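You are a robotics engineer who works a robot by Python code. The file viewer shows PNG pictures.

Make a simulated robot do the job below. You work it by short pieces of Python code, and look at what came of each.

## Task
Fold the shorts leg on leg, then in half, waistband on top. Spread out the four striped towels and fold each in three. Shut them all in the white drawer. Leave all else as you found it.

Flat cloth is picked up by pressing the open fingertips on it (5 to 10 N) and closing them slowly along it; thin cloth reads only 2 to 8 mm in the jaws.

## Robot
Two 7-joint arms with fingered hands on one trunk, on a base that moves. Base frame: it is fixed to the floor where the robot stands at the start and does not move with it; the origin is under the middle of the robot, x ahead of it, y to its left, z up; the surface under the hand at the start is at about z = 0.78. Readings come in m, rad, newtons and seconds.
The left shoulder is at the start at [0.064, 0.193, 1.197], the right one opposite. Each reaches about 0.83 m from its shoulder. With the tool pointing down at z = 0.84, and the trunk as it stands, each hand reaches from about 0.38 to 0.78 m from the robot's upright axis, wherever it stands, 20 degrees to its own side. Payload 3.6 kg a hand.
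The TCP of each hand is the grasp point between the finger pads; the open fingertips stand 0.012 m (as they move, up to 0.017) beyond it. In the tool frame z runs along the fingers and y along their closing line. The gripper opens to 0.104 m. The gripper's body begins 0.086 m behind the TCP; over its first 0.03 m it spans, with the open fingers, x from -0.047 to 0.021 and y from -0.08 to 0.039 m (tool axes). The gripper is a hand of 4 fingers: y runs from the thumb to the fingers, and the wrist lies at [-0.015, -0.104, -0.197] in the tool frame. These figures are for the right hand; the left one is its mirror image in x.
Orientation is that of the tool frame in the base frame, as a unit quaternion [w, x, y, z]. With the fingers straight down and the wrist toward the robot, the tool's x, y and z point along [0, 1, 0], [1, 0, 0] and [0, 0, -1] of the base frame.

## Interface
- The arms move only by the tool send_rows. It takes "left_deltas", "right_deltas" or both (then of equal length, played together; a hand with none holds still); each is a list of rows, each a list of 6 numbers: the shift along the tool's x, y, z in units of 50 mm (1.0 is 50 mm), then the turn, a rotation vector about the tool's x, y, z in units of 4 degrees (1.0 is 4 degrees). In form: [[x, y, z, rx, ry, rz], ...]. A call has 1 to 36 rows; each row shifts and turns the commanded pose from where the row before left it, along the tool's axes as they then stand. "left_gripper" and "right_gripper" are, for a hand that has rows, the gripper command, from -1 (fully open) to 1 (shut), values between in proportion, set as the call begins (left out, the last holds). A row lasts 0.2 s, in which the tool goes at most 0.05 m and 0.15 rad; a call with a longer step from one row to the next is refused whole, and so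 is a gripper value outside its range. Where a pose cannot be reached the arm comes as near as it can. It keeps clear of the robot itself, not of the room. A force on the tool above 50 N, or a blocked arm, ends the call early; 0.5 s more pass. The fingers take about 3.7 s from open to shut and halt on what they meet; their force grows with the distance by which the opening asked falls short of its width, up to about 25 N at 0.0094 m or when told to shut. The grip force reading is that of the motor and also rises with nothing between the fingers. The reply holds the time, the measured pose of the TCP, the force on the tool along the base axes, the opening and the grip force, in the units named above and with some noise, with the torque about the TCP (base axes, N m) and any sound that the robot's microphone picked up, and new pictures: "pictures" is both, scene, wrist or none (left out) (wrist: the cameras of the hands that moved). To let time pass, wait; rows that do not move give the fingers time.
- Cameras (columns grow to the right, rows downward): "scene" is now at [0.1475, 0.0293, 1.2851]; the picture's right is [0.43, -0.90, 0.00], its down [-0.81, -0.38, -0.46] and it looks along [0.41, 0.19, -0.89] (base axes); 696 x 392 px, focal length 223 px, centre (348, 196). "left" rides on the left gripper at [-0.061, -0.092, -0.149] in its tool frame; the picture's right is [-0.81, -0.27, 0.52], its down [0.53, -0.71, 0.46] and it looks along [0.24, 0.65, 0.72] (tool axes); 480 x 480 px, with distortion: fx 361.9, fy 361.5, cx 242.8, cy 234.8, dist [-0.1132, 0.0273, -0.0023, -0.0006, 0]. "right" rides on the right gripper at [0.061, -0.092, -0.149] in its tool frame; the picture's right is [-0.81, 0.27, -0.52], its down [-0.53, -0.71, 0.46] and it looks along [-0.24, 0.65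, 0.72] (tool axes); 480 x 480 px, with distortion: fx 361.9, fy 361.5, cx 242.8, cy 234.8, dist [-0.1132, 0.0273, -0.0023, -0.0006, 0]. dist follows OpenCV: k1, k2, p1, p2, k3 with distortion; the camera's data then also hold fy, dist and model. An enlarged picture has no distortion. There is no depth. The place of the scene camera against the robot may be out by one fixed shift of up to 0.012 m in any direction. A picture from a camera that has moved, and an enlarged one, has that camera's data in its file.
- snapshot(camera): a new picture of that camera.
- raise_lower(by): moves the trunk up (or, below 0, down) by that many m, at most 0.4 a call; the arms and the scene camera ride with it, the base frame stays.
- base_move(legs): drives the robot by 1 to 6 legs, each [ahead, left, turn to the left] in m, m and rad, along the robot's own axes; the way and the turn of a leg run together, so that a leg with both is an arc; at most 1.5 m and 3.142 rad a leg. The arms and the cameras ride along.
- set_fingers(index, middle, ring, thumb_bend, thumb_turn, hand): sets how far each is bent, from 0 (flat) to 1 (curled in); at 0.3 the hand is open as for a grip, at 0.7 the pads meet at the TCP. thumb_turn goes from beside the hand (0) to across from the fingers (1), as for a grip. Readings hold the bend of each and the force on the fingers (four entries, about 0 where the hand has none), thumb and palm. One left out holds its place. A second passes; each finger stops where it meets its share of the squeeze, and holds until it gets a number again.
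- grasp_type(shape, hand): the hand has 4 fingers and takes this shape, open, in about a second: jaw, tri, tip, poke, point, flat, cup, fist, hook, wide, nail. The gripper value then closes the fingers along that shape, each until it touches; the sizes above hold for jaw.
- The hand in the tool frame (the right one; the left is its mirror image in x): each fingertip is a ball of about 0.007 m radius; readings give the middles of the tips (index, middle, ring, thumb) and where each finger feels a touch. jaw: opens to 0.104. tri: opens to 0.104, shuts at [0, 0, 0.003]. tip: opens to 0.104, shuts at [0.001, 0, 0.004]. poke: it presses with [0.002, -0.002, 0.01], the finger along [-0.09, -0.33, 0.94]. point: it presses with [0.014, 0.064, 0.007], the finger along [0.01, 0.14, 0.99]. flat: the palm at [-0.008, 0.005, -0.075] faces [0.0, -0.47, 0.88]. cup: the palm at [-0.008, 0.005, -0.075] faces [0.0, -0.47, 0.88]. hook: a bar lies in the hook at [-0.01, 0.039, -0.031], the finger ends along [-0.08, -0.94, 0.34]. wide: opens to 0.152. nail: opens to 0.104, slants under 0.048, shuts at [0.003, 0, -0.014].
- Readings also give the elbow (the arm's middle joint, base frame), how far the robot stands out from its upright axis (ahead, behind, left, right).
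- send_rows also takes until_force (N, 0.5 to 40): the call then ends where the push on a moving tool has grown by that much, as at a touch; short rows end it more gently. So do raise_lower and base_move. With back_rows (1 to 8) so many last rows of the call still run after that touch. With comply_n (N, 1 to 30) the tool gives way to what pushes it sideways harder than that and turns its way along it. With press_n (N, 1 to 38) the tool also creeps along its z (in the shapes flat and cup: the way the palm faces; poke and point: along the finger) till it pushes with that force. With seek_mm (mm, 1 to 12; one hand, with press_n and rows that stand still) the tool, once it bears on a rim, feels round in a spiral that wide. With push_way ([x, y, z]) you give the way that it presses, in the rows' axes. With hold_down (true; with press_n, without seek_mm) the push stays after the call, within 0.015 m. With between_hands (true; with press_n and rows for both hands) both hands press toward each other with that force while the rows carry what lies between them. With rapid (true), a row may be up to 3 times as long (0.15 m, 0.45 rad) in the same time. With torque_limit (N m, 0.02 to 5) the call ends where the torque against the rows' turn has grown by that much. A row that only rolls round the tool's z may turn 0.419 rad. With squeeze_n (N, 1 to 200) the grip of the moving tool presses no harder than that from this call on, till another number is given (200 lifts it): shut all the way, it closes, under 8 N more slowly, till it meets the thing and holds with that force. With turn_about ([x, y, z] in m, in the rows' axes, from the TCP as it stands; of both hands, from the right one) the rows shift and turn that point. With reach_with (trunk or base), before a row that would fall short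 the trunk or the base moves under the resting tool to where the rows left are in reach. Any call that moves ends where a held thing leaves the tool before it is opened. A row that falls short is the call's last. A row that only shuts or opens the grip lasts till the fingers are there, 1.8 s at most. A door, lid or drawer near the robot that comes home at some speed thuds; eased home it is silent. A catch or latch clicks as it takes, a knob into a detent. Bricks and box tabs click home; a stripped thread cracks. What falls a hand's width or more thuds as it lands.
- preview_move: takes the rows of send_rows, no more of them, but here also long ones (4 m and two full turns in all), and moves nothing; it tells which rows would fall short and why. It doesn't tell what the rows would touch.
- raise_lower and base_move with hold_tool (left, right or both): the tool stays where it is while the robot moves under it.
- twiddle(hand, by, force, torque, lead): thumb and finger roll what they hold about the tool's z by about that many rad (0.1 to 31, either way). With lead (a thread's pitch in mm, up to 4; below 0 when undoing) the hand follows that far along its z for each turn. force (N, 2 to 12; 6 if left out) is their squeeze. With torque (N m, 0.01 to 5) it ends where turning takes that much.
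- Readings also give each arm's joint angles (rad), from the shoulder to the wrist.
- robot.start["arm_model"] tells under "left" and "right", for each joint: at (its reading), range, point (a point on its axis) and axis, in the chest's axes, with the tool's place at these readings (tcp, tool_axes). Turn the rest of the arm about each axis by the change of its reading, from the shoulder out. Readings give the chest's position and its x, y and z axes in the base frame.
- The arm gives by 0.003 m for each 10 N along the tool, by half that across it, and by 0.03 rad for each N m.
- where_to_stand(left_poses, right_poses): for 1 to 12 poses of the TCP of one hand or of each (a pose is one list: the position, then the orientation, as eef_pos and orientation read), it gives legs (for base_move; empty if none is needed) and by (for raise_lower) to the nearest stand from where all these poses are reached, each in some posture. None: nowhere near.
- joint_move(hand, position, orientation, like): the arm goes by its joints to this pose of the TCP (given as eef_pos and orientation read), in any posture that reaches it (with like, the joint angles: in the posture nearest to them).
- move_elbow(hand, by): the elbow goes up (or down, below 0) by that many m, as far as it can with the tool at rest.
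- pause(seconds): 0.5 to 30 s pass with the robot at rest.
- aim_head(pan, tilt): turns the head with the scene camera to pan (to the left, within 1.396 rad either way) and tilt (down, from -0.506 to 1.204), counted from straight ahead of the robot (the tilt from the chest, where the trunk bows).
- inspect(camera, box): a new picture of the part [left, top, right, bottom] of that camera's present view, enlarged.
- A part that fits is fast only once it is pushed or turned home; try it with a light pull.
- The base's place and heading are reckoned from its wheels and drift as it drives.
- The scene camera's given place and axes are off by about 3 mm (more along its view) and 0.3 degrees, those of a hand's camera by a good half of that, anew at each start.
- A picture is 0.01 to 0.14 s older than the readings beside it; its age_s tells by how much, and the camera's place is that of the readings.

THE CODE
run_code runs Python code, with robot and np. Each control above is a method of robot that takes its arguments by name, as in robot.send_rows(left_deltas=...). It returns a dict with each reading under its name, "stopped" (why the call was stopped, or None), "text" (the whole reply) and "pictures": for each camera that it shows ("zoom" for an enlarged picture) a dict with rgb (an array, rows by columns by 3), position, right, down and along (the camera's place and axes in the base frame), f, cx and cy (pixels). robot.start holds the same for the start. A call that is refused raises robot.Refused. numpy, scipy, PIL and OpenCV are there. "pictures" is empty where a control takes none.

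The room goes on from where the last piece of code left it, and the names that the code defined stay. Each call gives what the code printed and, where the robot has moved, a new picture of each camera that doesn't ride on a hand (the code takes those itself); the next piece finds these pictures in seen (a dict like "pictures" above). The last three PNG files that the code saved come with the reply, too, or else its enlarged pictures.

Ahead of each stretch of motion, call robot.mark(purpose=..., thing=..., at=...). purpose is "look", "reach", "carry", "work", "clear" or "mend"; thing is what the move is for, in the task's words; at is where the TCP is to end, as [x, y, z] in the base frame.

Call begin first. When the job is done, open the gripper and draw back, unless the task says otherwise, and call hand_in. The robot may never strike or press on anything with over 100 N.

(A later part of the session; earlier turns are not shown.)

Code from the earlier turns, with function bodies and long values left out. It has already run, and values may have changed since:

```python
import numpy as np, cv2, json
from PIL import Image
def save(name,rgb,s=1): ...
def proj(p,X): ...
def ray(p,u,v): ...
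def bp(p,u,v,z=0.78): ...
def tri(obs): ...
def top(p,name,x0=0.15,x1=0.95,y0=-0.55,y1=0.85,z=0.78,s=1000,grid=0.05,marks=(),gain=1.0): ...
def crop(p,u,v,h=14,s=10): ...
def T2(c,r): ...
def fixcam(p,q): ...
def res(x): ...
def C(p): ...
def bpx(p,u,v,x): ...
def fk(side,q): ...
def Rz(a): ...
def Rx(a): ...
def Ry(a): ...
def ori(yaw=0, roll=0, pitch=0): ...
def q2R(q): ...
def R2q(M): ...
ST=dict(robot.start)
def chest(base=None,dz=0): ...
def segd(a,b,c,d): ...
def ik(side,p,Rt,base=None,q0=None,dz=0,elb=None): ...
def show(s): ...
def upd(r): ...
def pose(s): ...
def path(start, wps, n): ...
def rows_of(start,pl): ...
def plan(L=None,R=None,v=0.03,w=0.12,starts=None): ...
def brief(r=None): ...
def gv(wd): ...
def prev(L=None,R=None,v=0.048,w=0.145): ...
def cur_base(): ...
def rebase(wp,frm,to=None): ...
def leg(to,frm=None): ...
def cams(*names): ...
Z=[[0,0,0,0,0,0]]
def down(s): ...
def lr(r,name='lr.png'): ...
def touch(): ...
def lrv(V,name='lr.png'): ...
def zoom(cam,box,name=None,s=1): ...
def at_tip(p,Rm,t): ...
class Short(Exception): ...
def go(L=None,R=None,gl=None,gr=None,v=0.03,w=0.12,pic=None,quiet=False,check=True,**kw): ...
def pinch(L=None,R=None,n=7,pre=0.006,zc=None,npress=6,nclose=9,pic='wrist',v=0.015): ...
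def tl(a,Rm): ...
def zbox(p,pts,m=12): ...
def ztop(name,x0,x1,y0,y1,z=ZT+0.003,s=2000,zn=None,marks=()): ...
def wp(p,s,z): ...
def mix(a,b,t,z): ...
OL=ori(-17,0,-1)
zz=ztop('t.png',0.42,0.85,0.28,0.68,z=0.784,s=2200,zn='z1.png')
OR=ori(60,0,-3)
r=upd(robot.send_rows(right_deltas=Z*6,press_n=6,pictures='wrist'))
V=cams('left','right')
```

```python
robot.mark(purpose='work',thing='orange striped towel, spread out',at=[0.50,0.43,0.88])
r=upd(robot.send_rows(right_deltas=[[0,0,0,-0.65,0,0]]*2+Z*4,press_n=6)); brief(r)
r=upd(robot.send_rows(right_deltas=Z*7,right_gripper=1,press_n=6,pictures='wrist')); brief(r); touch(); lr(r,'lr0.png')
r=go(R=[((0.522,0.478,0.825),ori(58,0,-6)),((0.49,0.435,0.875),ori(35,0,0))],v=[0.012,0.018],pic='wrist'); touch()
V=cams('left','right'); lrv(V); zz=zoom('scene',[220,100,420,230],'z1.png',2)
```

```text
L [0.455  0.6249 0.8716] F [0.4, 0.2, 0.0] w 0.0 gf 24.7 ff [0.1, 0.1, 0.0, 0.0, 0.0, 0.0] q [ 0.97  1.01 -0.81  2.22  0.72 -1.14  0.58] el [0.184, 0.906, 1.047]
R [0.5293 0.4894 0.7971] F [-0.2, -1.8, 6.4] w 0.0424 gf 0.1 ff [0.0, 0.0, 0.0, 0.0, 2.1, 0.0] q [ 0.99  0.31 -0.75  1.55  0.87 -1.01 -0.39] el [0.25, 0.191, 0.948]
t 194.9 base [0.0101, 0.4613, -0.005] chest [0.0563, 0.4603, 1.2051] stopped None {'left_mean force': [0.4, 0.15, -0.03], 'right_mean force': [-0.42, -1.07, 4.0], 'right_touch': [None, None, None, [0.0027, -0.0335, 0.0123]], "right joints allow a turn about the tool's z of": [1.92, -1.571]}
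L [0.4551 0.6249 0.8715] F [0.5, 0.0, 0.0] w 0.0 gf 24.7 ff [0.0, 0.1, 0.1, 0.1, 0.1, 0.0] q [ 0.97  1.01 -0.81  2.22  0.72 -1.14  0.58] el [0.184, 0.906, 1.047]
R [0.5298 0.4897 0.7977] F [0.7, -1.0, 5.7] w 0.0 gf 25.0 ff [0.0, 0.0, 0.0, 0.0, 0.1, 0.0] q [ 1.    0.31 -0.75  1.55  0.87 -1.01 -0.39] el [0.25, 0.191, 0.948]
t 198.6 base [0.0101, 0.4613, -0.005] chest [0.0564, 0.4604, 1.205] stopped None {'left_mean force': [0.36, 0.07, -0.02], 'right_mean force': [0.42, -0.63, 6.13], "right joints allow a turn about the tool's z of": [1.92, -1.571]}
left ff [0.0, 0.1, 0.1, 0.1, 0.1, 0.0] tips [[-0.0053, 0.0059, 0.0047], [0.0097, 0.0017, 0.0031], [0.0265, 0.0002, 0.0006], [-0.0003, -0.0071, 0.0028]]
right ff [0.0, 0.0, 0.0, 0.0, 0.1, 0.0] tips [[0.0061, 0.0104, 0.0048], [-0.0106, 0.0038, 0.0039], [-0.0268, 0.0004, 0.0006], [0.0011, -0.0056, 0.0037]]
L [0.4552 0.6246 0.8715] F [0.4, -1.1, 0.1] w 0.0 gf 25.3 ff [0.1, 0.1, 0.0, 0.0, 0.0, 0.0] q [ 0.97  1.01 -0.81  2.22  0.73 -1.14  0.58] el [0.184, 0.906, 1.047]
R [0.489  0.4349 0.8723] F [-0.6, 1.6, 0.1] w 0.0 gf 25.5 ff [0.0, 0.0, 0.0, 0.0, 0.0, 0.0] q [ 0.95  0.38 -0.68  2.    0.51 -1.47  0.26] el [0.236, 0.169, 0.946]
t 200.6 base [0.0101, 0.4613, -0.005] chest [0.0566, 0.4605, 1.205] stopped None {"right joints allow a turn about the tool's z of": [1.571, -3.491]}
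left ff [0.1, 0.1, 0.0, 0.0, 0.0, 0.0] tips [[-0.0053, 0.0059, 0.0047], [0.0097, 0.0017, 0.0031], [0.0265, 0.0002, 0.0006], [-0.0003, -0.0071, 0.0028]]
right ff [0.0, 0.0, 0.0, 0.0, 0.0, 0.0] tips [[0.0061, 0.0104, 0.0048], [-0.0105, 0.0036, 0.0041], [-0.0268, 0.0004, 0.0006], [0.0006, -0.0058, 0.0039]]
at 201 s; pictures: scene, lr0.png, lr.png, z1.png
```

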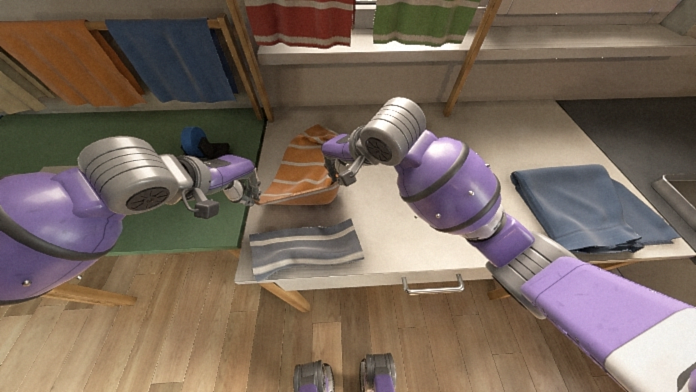

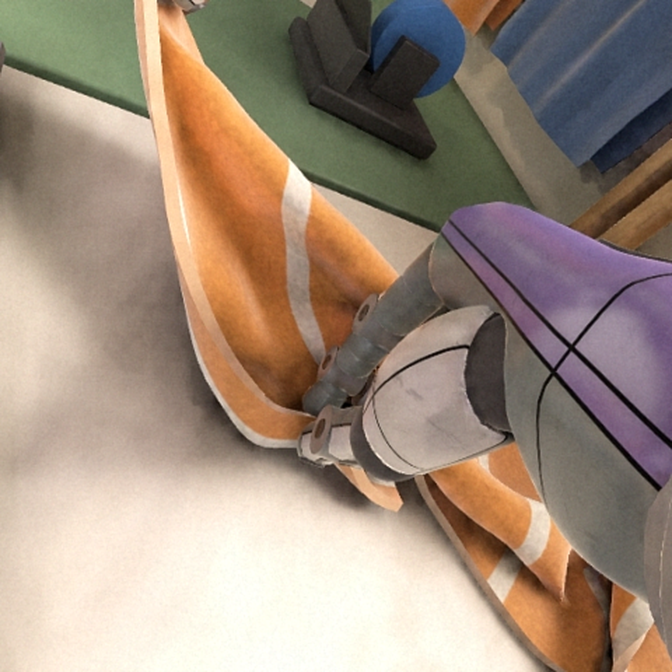

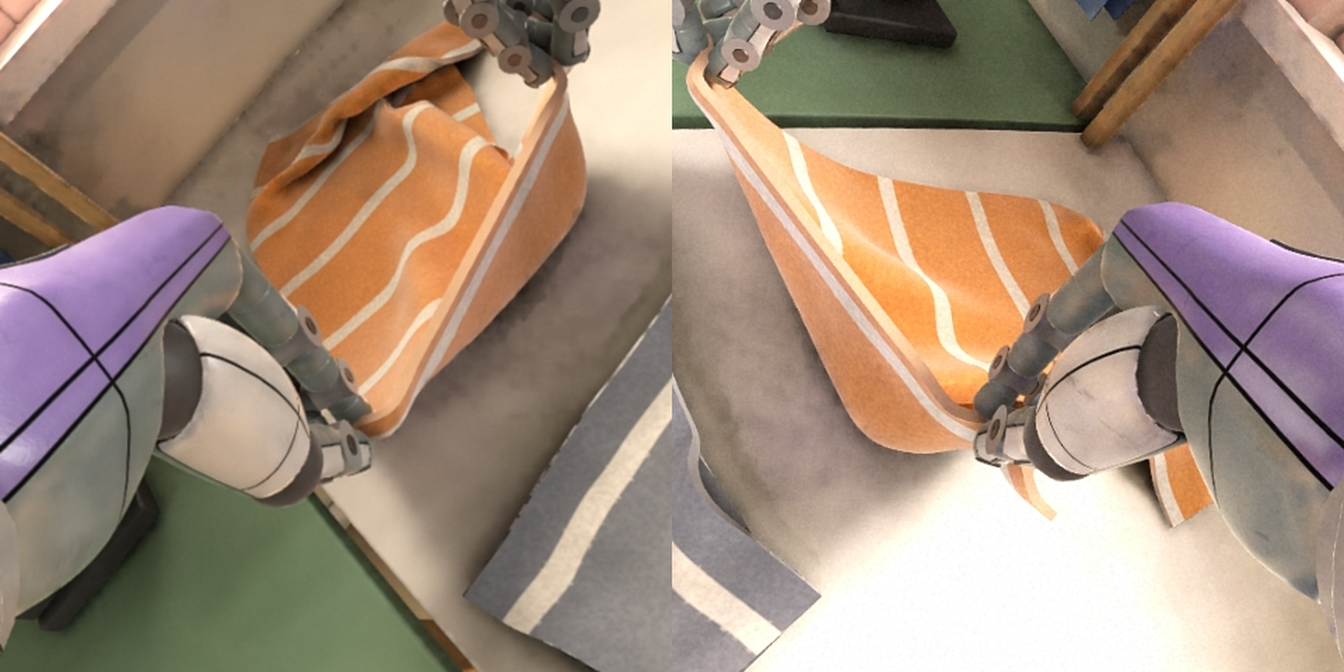

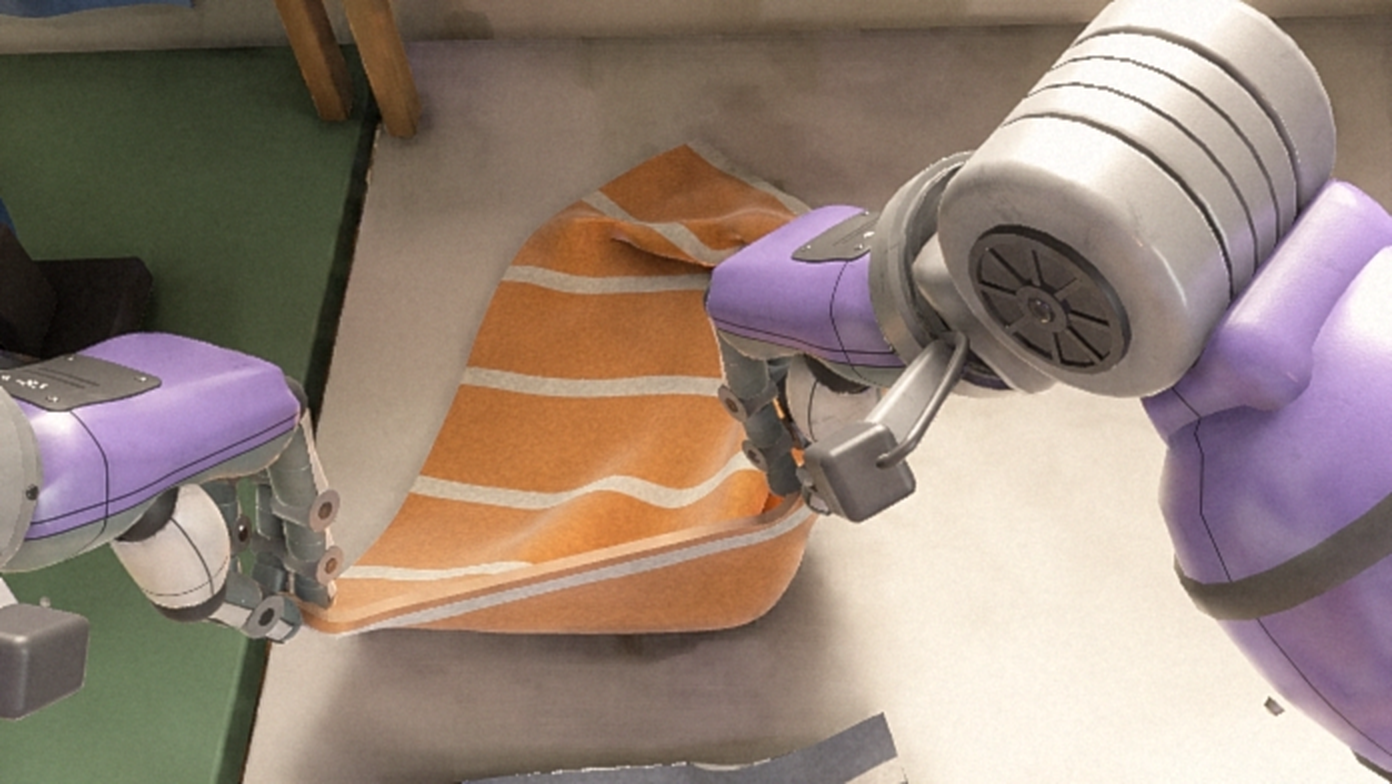

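```python
robot.mark(purpose='work',thing='orange striped towel, spread out',at=[0.54,0.379,1.29])
def both(x,yl,yr,z,pit,yaw=18): return ((x,yl,z),tl(pit,ori(-yaw))),((x,yr,z),tl(pit,ori(yaw)))
W=[both(0.53,0.595,0.407,1.0,-12),both(0.545,0.575,0.386,1.16,-32),both(0.54,0.568,0.379,1.29,-50)]
r=go(L=[w_[0] for w_ in W],R=[w_[1] for w_ in W],v=0.03,pic='both'); lr(r)
```

```text
L [0.5397 0.5686 1.2897] F [0.4, 0.8, -0.1] w 0.0 gf 24.8 ff [0.0, 0.0, 0.0, 0.1, 0.0, 0.1] q [ 1.75  0.65 -0.64  2.32  0.49 -1.58  0.63] el [0.33, 0.829, 1.15]
R [0.542  0.3799 1.2903] F [0.0, 0.2, -0.5] w 0.0 gf 25.4 ff [0.0, 0.1, 0.0, 0.0, 0.0, 0.0] q [ 1.61  0.32 -0.46  2.29  0.29 -1.73  0.35] el [0.36, 0.181, 1.1]
t 204.7 base [0.0101, 0.4613, -0.005] chest [0.0567, 0.4605, 1.205] stopped None {"left joints allow a turn about the tool's z of": [4.014, -0.524], "right joints allow a turn about the tool's z of": [1.396, -4.014]}
at 205 s; pictures: scene, lr.png
```

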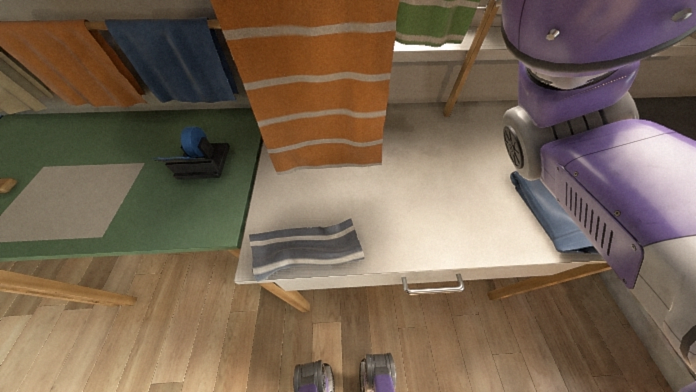

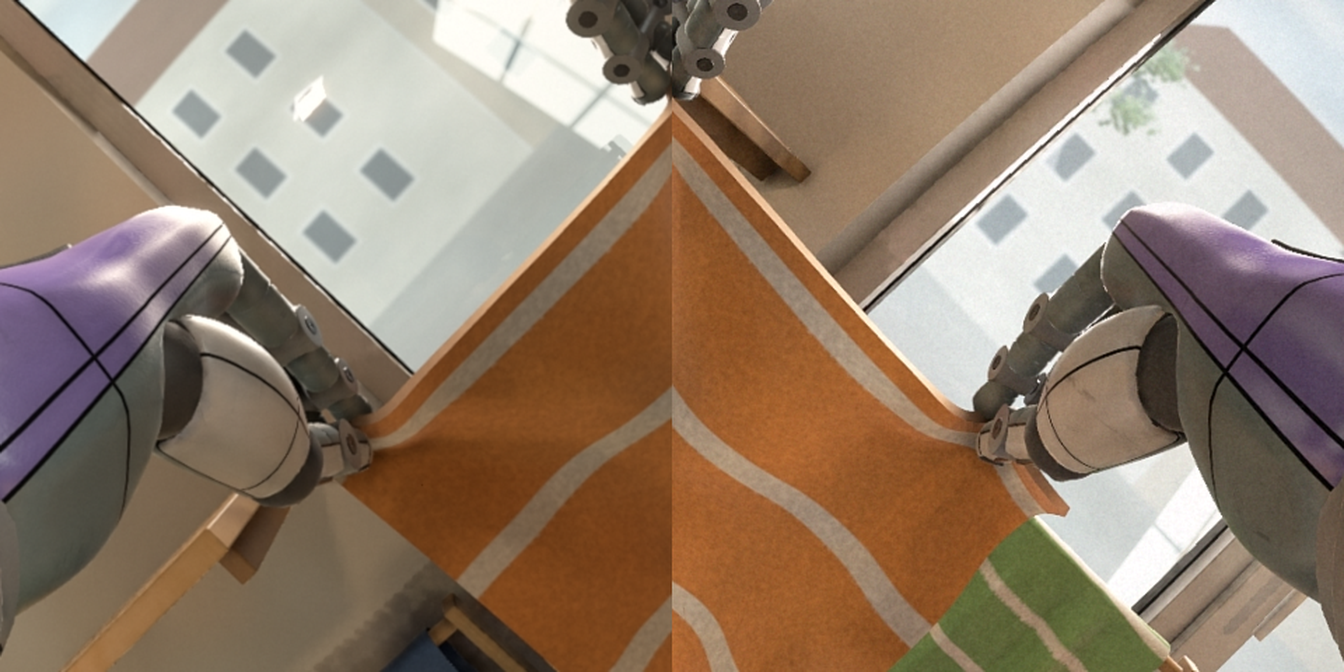

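```python
S=C(r['pictures']['scene']); print(bpx(S,277,171,0.55),bpx(S,381,164,0.55))
robot.mark(purpose='work',thing='orange striped towel, spread out',at=[0.755,0.155,0.80])
r=upd(robot.base_move(legs=[leg((-0.24,0.237,0))])); brief(r)
W=[both(0.235,0.344,0.155,1.24,-44),both(0.215,0.344,0.155,1.07,-22)]
r=go(L=[w_[0] for w_ in W],R=[w_[1] for w_ in W],v=0.03,pic='scene'); save('s.png',r['pictures']['scene']['rgb'],1.5)
```

```text
[0.55   0.5876 0.8447] [0.55   0.3242 0.8415]
L [0.2964 0.3479 1.2893] F [0.2, 0.8, 0.3] w 0.0 gf 24.9 ff [0.0, 0.0, 0.1, 0.1, 0.1, 0.1] q [ 1.75  0.65 -0.64  2.32  0.49 -1.58  0.63] el [0.087, 0.608, 1.15]
R [0.2989 0.1598 1.2893] F [0.0, 0.0, 0.0] w 0.0 gf 25.0 ff [0.0, 0.0, 0.1, 0.0, 0.0, 0.1] q [ 1.6   0.32 -0.46  2.29  0.29 -1.73  0.35] el [0.116, -0.04, 1.099]
t 208.6 base [-0.2352, 0.2381, -0.001] chest [-0.1862, 0.2401, 1.205] stopped None {}
left hand would fall short: row 3, 4, 5, 6 (row 3: joint 4 at its end (1 is at the shoulder); short by 0.011 m and 0.017 rad; the last pose is in reach with the trunk moved by 0.05 m; with reach_with the robot looks for a place from which the rows are in reach)
right hand would fall short: row 3, 4, 5, 7 (row 3: joint 4, 6 at its end (1 is at the shoulder); short by 0.004 m and 0.0 rad; the last pose is in reach with the trunk moved by 0.05 m; with reach_with the robot looks for a place from which the rows are in reach)
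left fingertips at the last pose, as now bent (base frame): [[0.22, 0.336, 1.067], [0.22, 0.352, 1.07], [0.222, 0.369, 1.073], [0.209, 0.346, 1.066]]
right fingertips at the last pose, as now bent (base frame): [[0.222, 0.163, 1.068], [0.223, 0.145, 1.069], [0.223, 0.128, 1.072], [0.212, 0.152, 1.066]]
Traceback (most recent call last):
  File "code61", line 6, in <module>
    r=go(L=[w_[0] for w_ in W],R=[w_[1] for w_ in W],v=0.03,pic='scene'); save('s.png',r['pictures']['scene']['rgb'],1.5)
  File "code21", line 9, in go
    if 'every row is in reach' not in pr['text']: print(pr['text']); raise Short('preview, not moved (chunk at row %d)'%i)
                                                                     ^^^^^^^^^^^^^^^^^^^^^^^^^^^^^^^^^^^^^^^^^^^^^^^^^^^^^
Short: preview, not moved (chunk at row 0)
at 209 s; pictures: scene
```

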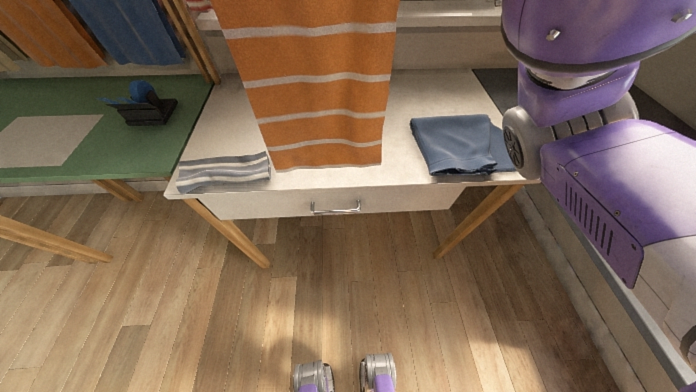

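```python
W=[both(0.262,0.344,0.155,1.25,-42),both(0.238,0.344,0.155,1.17,-26),both(0.222,0.344,0.155,1.06,-15)]
r=go(L=[w_[0] for w_ in W],R=[w_[1] for w_ in W],v=0.03,pic='scene'); save('s.png',r['pictures']['scene']['rgb'],1.5)
b=cur_base(); r=upd(robot.base_move(legs=[leg((0.045,0.237,0))])); brief(r)
```

```text
L [0.2216 0.3437 1.0611] F [0.1, -0.3, 0.0] w 0.0 gf 24.9 ff [0.0, 0.1, 0.1, 0.0, 0.0, 0.0] q [ 1.41  0.77 -0.76  2.47  0.7  -1.71  0.87] el [0.038, 0.634, 1.077]
R [0.2208 0.1539 1.06  ] F [0.1, 0.6, -0.2] w 0.0 gf 24.9 ff [0.0, 0.0, 0.0, 0.0, 0.0, 0.0] q [ 1.42  0.69 -0.8   2.46  0.65 -1.76  0.89] el [0.0521, -0.136, 1.07]
t 215.2 base [-0.2356, 0.2377, -0.001] chest [-0.1872, 0.239, 1.2053] stopped None {"left joints allow a turn about the tool's z of": [4.189, -1.571], "right joints allow a turn about the tool's z of": [1.571, -4.189]}
L [0.5047 0.3485 1.0597] F [1.1, -0.3, -0.2] w 0.0 gf 25.5 ff [0.0, 0.0, 0.1, 0.1, 0.0, 0.0] q [ 1.41  0.77 -0.76  2.47  0.7  -1.71  0.87] el [0.316, 0.638, 1.077]
R [0.5057 0.1586 1.0587] F [0.4, 0.4, -0.2] w 0.0 gf 25.3 ff [0.1, 0.0, 0.1, 0.0, 0.1, 0.1] q [ 1.42  0.69 -0.79  2.46  0.66 -1.76  0.89] el [0.336, -0.132, 1.07]
t 217.8 base [0.0474, 0.2436, 0.008] chest [0.097, 0.2407, 1.2051] stopped None {}
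at 218 s; pictures: scene, s.png
```

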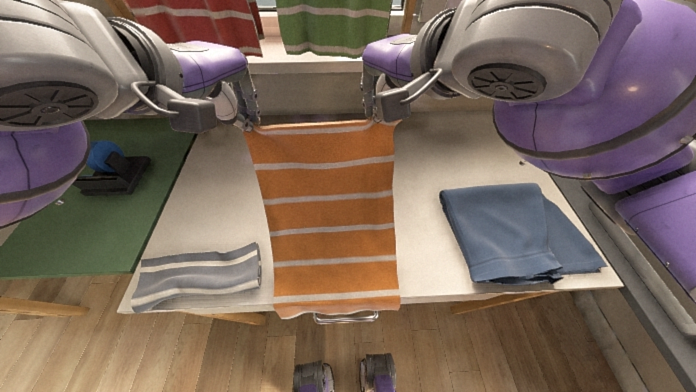

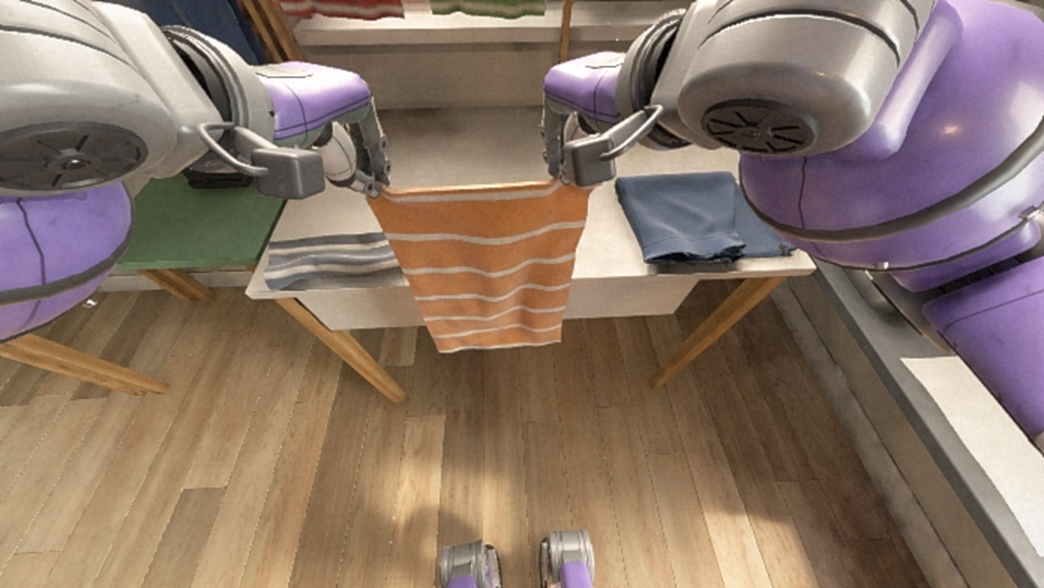

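```python
yl,yr=0.340,0.151
W=[both(0.62,yl+0.004,yr+0.004,0.975,-12),both(0.72,yl+0.001,yr+0.001,0.868,-6),both(0.768,yl,yr,0.803,2)]
r=go(L=[w_[0] for w_ in W],R=[w_[1] for w_ in W],v=[0.025,0.022,0.014],pic='both'); lr(r); top(C(r['pictures']['scene']),'t.png',x0=0.25,x1=0.85,y0=-0.05,y1=0.5,s=1400)
```

```text
L [0.7654 0.3401 0.806 ] F [0.2, -0.3, 0.2] w 0.0 gf 25.0 ff [0.1, 0.1, 0.1, 0.0, 0.1, 0.0] q [ 1.58  0.06 -0.9   0.39  0.9  -0.77 -0.11] el [0.401, 0.432, 1.079]
R [0.7653 0.1515 0.8059] F [-0.1, 0.4, 0.2] w 0.0 gf 25.3 ff [0.0, 0.0, 0.0, 0.0, 0.0, 0.0] q [ 1.56  0.08 -0.9   0.45  0.86 -0.78 -0.04] el [0.401, 0.048, 1.074]
t 225.4 base [0.0472, 0.2436, 0.008] chest [0.0933, 0.2407, 1.2053] stopped None {"left joints allow a turn about the tool's z of": [0.0, -0.698], "right joints allow a turn about the tool's z of": [0.698, 0.0]}
at 225 s; pictures: scene, lr.png, t.png
```

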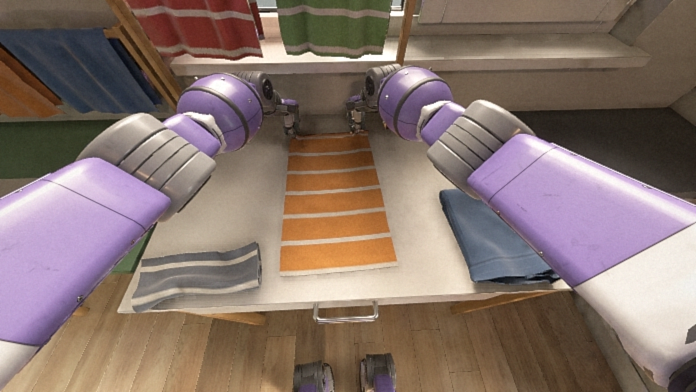

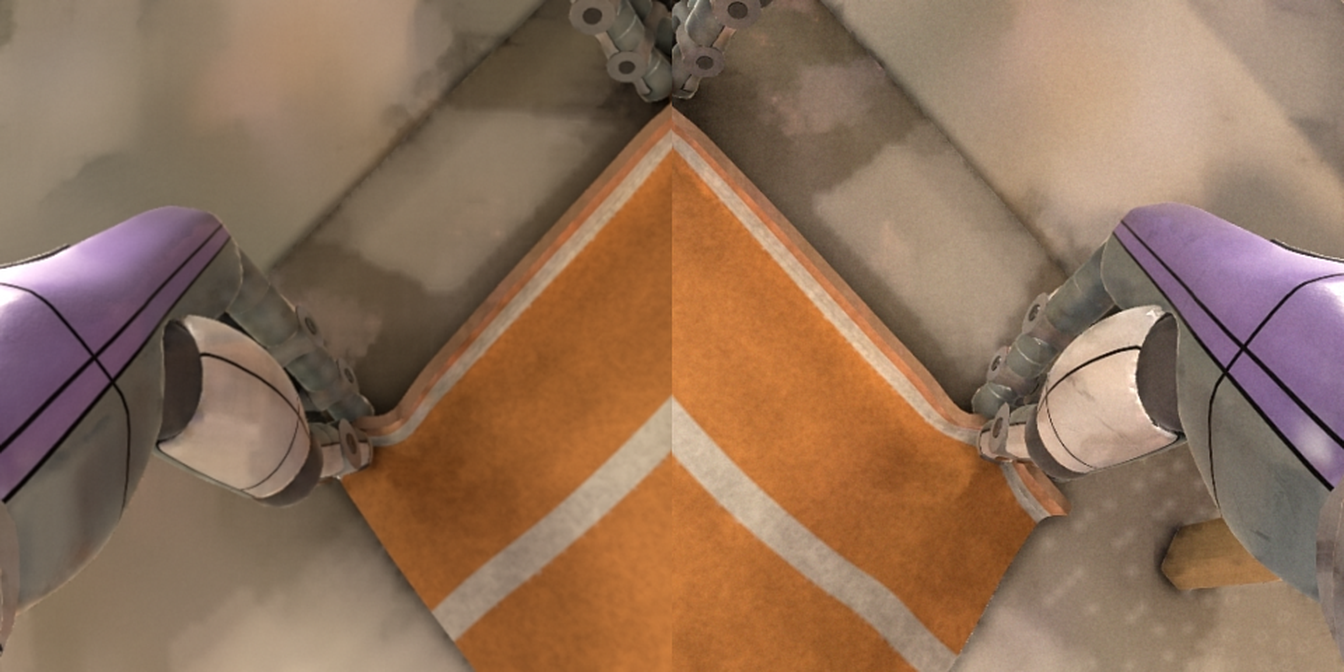

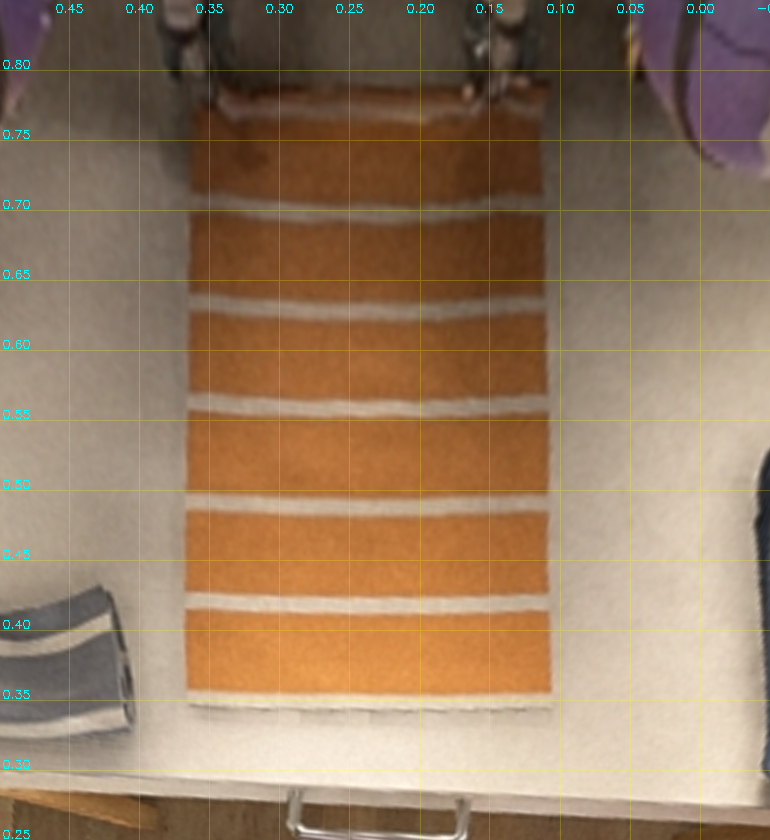

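```python
robot.mark(purpose='clear',thing='orange striped towel, let go',at=[0.75,0.14,0.835])
r=upd(robot.send_rows(left_deltas=Z*2,right_deltas=Z*2,left_gripper=gv(0.04),right_gripper=gv(0.04)))
W=[both(0.75,0.339,0.137,0.835,0,10)]
go(L=[w_[0] for w_ in W],R=[w_[1] for w_ in W],v=0.015,quiet=True)
robot.mark(purpose='reach',thing='orange striped towel, far end',at=[0.775,0.135,0.794])
r=upd(robot.base_move(legs=[[0.03,-0.004,-0.008]])); brief(r)
V=cams('scene','left','right'); lrv(V); top(V['scene'],'t.png',x0=0.25,x1=0.85,y0=-0.05,y1=0.5,s=1400)
a=top(V['left'],None,x0=0.68,x1=0.85,y0=0.07,y1=0.4,s=2500); b=top(V['right'],None,x0=0.68,x1=0.85,y0=0.07,y1=0.4,s=2500)
def top2(V,name,x0,x1,y0,y1,z=0.783,s=2500):
    ims=[]
    for k in('left','right'):
        top(V[k],'_tmp.jpg',x0,x1,y0,y1,z,s,grid=0.02); ims.append(np.array(Image.open('_tmp.jpg')))
    save(name,np.vstack(ims))
top2(V,'t2.png',0.68,0.85,0.07,0.4,s=3000)
```

```text
L [0.7813 0.3285 0.8354] F [0.1, 0.3, 0.1] w 0.0412 gf 0.1 ff [0.0, 0.1, 0.1, 0.1, 0.1, 0.0] q [ 1.51  0.25 -1.01  0.88  0.7  -0.94  0.4 ] el [0.419, 0.48, 1.058]
R [0.7795 0.1262 0.835 ] F [0.0, 0.3, 0.2] w 0.0396 gf 0.0 ff [0.0, 0.0, 0.0, 0.0, 0.0, 0.0] q [ 1.49  0.27 -0.99  0.9   0.7  -0.95  0.38] el [0.415, -0.018, 1.056]
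t 229.2 base [0.0759, 0.237, 0.003] chest [0.1233, 0.236, 1.2049] stopped None {}
at 229 s; pictures: scene, lr.png, t.png, t2.png
```

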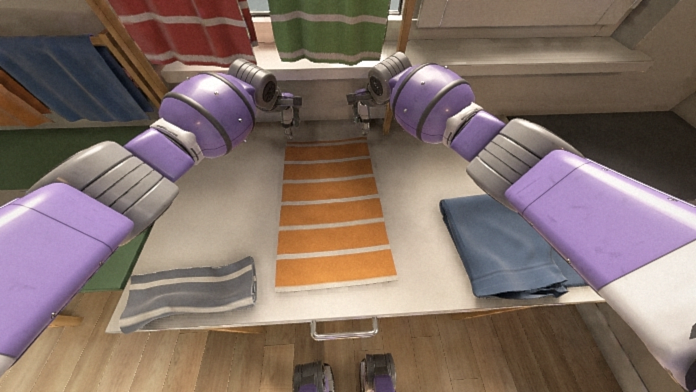

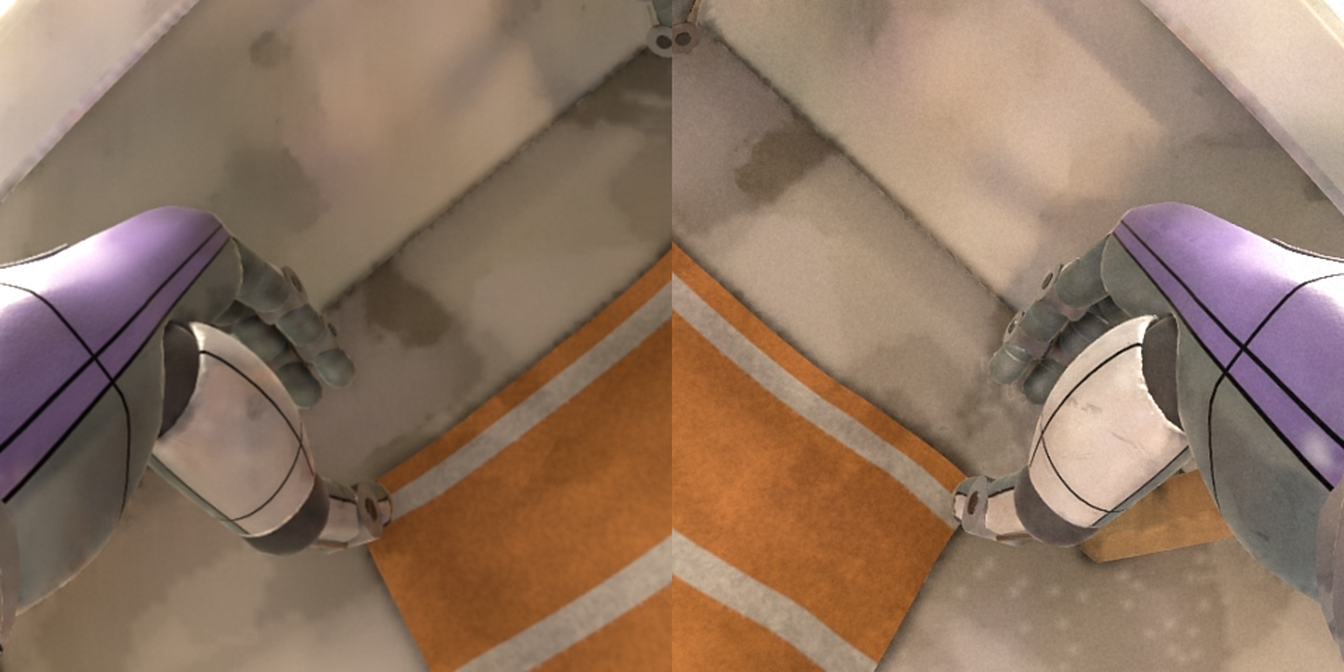

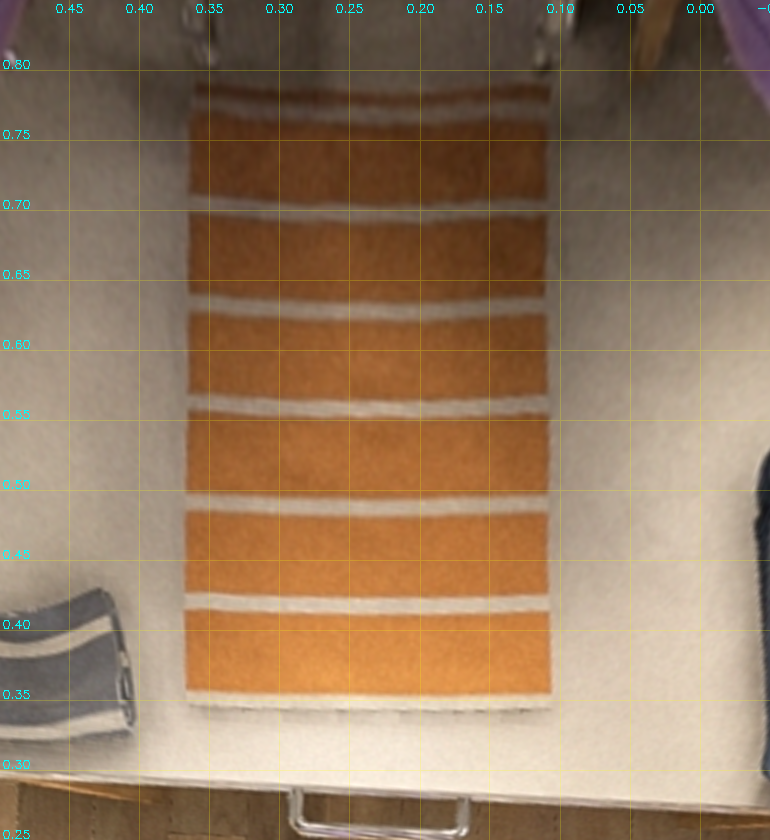

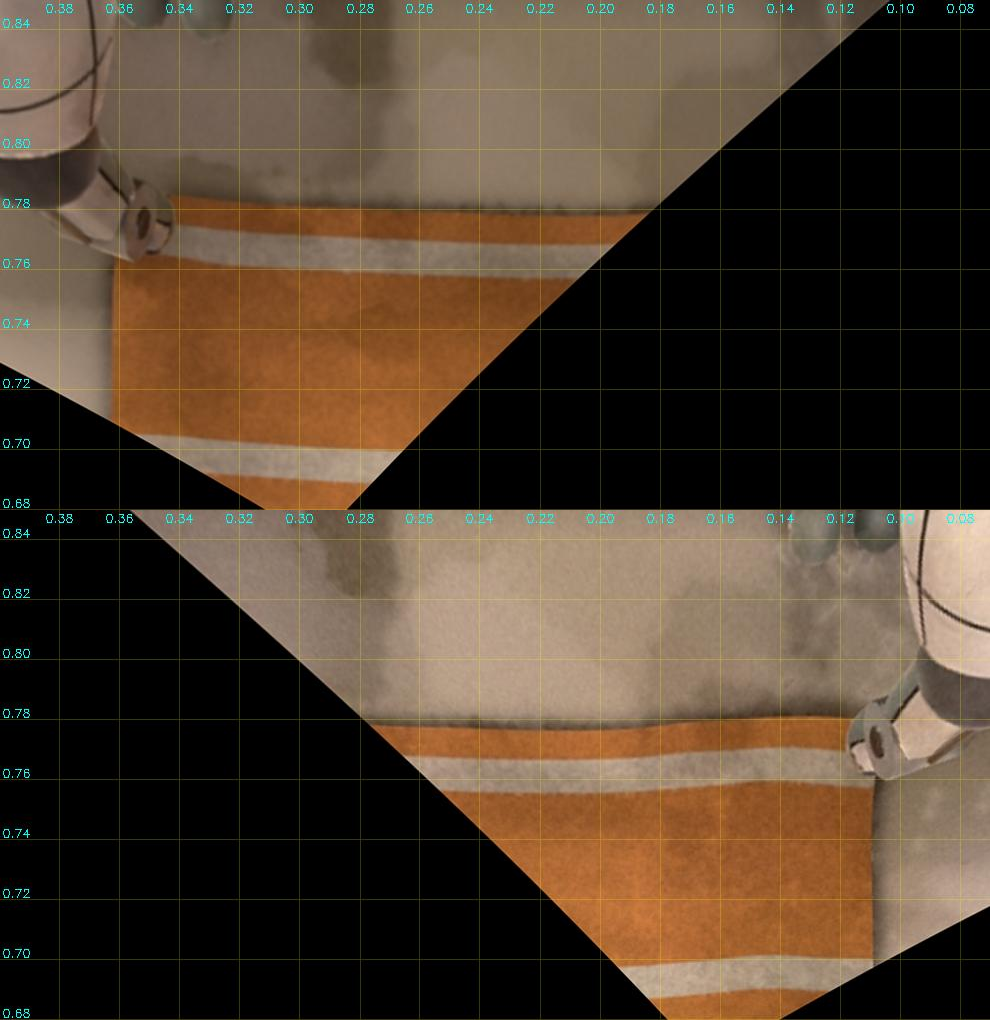

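```python
def held(s):
    t=np.array(ST[s+'_fingertips']); return ST[s+'_gripper_force']>15 and (t[0,1]-t[3,1])>0.007
def bth(xl,xr,yl,yr,z,pit,yaw=10): return ((xl,yl,z),tl(pit,ori(-yaw))),((xr,yr,z),tl(pit,ori(yaw)))
def gob(W,**kw): return go(L=[w_[0] for w_ in W],R=[w_[1] for w_ in W],**kw)
def fold_pick(xl,xr,yl,yr,sg,thing,via=None):
    # sg=-1: far end toward the robot, +1: near end away
    robot.mark(purpose='reach',thing=thing,at=[xr,yr,0.794])
    gob(([via] if via else [])+[bth(xl,xr,yl,yr,0.799,-sg*1.0)],v=([0.03] if via else [])+[0.014],quiet=True)
    robot.mark(purpose='work',thing=thing+', fold a third',at=[xr+sg*0.23,yr,0.81])
    upd(robot.send_rows(left_deltas=Z*5,right_deltas=Z*5,press_n=6))
    r=upd(robot.send_rows(left_deltas=Z*7,right_deltas=Z*7,left_gripper=1,right_gripper=1,press_n=6)); brief(r)
    r=gob([bth(xl+sg*0.008,xr+sg*0.008,yl,yr,0.817,0),bth(xl+sg*0.05,xr+sg*0.05,yl,yr,0.868,sg*5)],v=[0.014,0.02],pic='both',quiet=True); touch()
    print('held',held('left'),held('right')); return r
def fold_lay(xl,xr,yl,yr,sg,z,thing,then,zw=None):
    a,b=pose('left')[0],pose('right')[0]
    def m(t,zz,p): return bth(a[0]+(xl-a[0])*t,b[0]+(xr-b[0])*t,a[1]+(yl-a[1])*t,b[1]+(yr-b[1])*t,zz,p)
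    gob([m(0.45,0.882,sg*13),m(0.88,z+0.026,sg*21),m(1,z,sg*23)],v=0.021,quiet=True)
    robot.mark(purpose='clear',thing=thing+', let go',at=list(then[1][0]))
    zw=zw or z-0.002
    def k(d,zz,p): return bth(xl+sg*d,xr+sg*d,yl,yr,zz,sg*p)
    return gob([k(0.001,z,21),k(0.018,(z+zw)/2,1),k(0.058,zw,-9),then],gl=gv(0.04),gr=gv(0.04),v=[0.0015,0.006,0.011,0.02],pic='both')
r=fold_pick(0.771,0.769,0.336,0.136,-1,'orange striped towel')
lr(r); top(C(r['pictures']['scene']),'t.png',x0=0.25,x1=0.85,y0=-0.05,y1=0.5,s=1400)
```

```text
L [0.7715 0.3358 0.7941] F [-1.5, 1.0, 7.0] w 0.0 gf 24.9 ff [0.1, 0.0, 0.0, 0.0, 0.0, 0.0] q [ 1.45  0.23 -1.01  0.82  0.68 -0.87  0.39] el [0.411, 0.476, 1.042]
R [0.7693 0.1368 0.7938] F [-0.1, -0.1, 4.7] w 0.0 gf 25.2 ff [0.1, 0.0, 0.1, 0.0, 0.0, 0.0] q [ 1.44  0.23 -1.    0.84  0.66 -0.87  0.39] el [0.408, -0.005, 1.039]
t 235.3 base [0.0761, 0.237, 0.003] chest [0.1231, 0.2359, 1.2049] stopped None {'left_mean force': [-0.91, 0.96, 5.95], 'right_mean force': [-0.35, -0.46, 5.96], "left joints allow a turn about the tool's z of": [0.349, -0.873], "right joints allow a turn about the tool's z of": [0.873, -0.349]}
left ff [0.0, 0.1, 0.0, 0.0, 0.1, 0.1] tips [[-0.0069, 0.0035, 0.004], [0.0106, 0.0007, 0.004], [0.0285, -0.0008, -0.0007], [-0.0016, -0.012, 0.003]]
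right ff [0.1, 0.0, 0.0, 0.0, 0.0, 0.0] tips [[0.0054, 0.0013, 0.0042], [-0.0119, -0.0014, 0.0039], [-0.0276, -0.0005, 0.0004], [0.001, -0.0139, 0.0024]]
held True True
at 237 s; pictures: scene, lr.png, t.png
```

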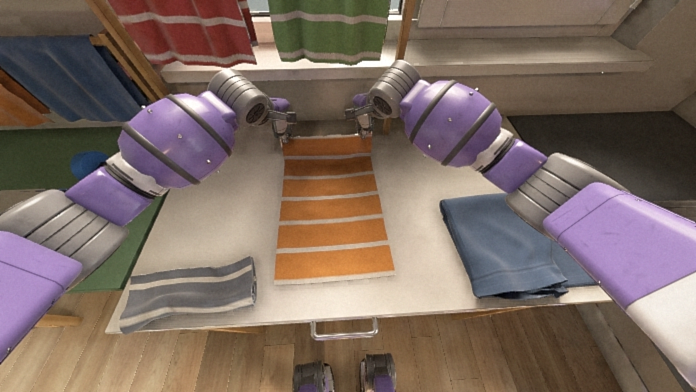

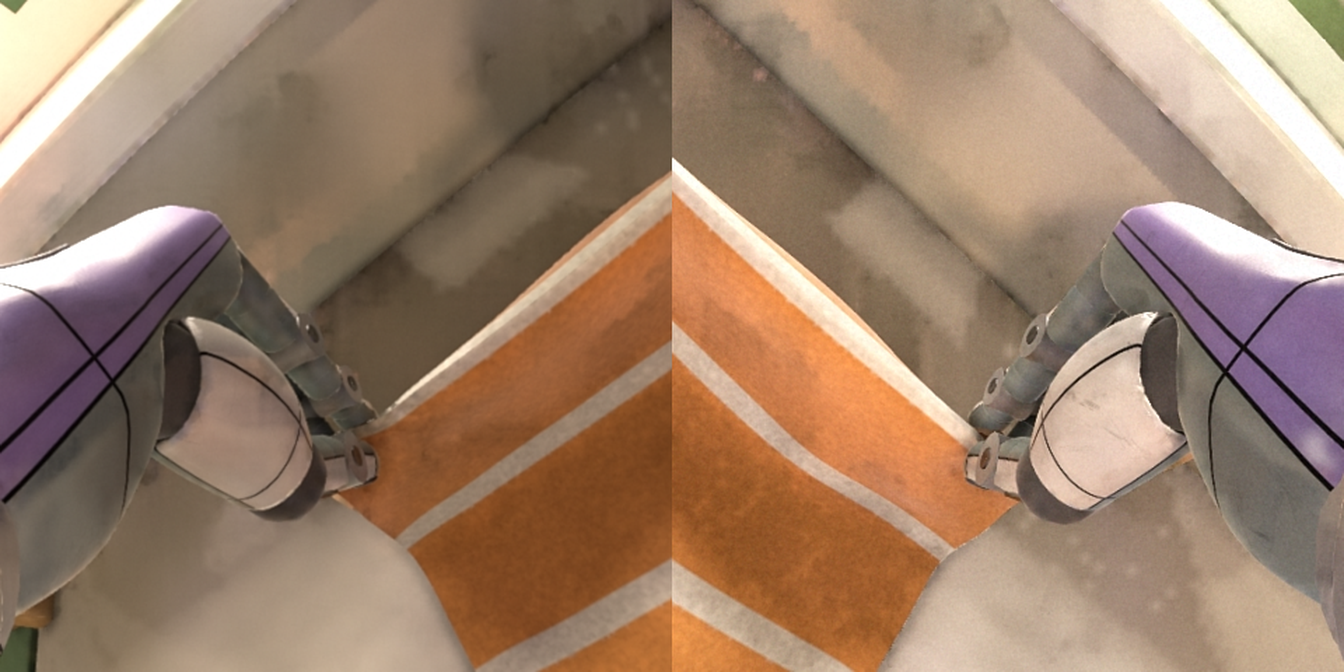

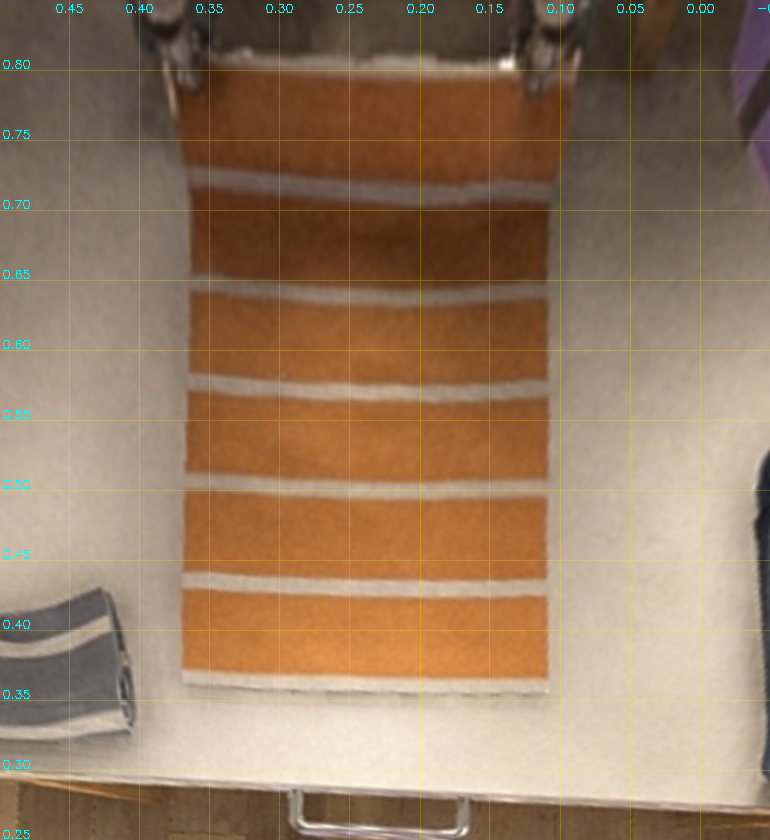

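```python
r=fold_lay(0.545,0.538,0.338,0.137,-1,0.808,'orange striped towel',bth(0.47,0.465,0.342,0.136,0.835,3))
robot.mark(purpose='reach',thing='orange striped towel, near end',at=[0.365,0.135,0.794])
r=upd(robot.base_move(legs=[[-0.095,0,0]])); brief(r)
V=cams('scene','left','right'); lrv(V); top(V['scene'],'t.png',x0=0.25,x1=0.75,y0=0,y1=0.5,s=1600); top2(V,'t2.png',0.30,0.47,0.07,0.4,s=3000)
```

```text
L [0.4703 0.3425 0.8355] F [0.2, 0.4, 0.1] w 0.0412 gf 0.1 ff [0.0, 0.0, 0.1, 0.0, 0.1, 0.1] q [ 0.94  0.81 -1.01  2.33  0.35 -1.46  1.04] el [0.265, 0.638, 0.999]
R [0.4654 0.1358 0.8344] F [0.2, 0.3, 0.1] w 0.0396 gf 0.0 ff [0.1, 0.1, 0.0, 0.0, 0.1, 0.0] q [ 0.93  0.79 -1.03  2.34  0.32 -1.48  1.04] el [0.264, -0.161, 0.994]
t 242.7 base [0.0761, 0.237, 0.003] chest [0.1241, 0.2359, 1.2053] stopped None {"left joints allow a turn about the tool's z of": [4.189, -0.698], "right joints allow a turn about the tool's z of": [0.698, -4.363]}
L [0.3771 0.3425 0.8351] F [0.3, 0.3, 0.2] w 0.0412 gf 0.1 ff [0.0, 0.0, 0.0, 0.1, 0.0, 0.0] q [ 0.94  0.81 -1.01  2.33  0.35 -1.46  1.04] el [0.173, 0.638, 0.998]
R [0.3725 0.1363 0.8341] F [0.2, -0.1, 0.3] w 0.0396 gf 0.2 ff [0.0, 0.0, 0.0, 0.1, 0.0, 0.0] q [ 0.93  0.79 -1.03  2.34  0.32 -1.48  1.04] el [0.171, -0.161, 0.994]
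t 244.3 base [-0.0115, 0.2334, -0.003] chest [0.0311, 0.2365, 1.2053] stopped None {}
at 244 s; pictures: scene, lr.png, t.png, t2.png
```

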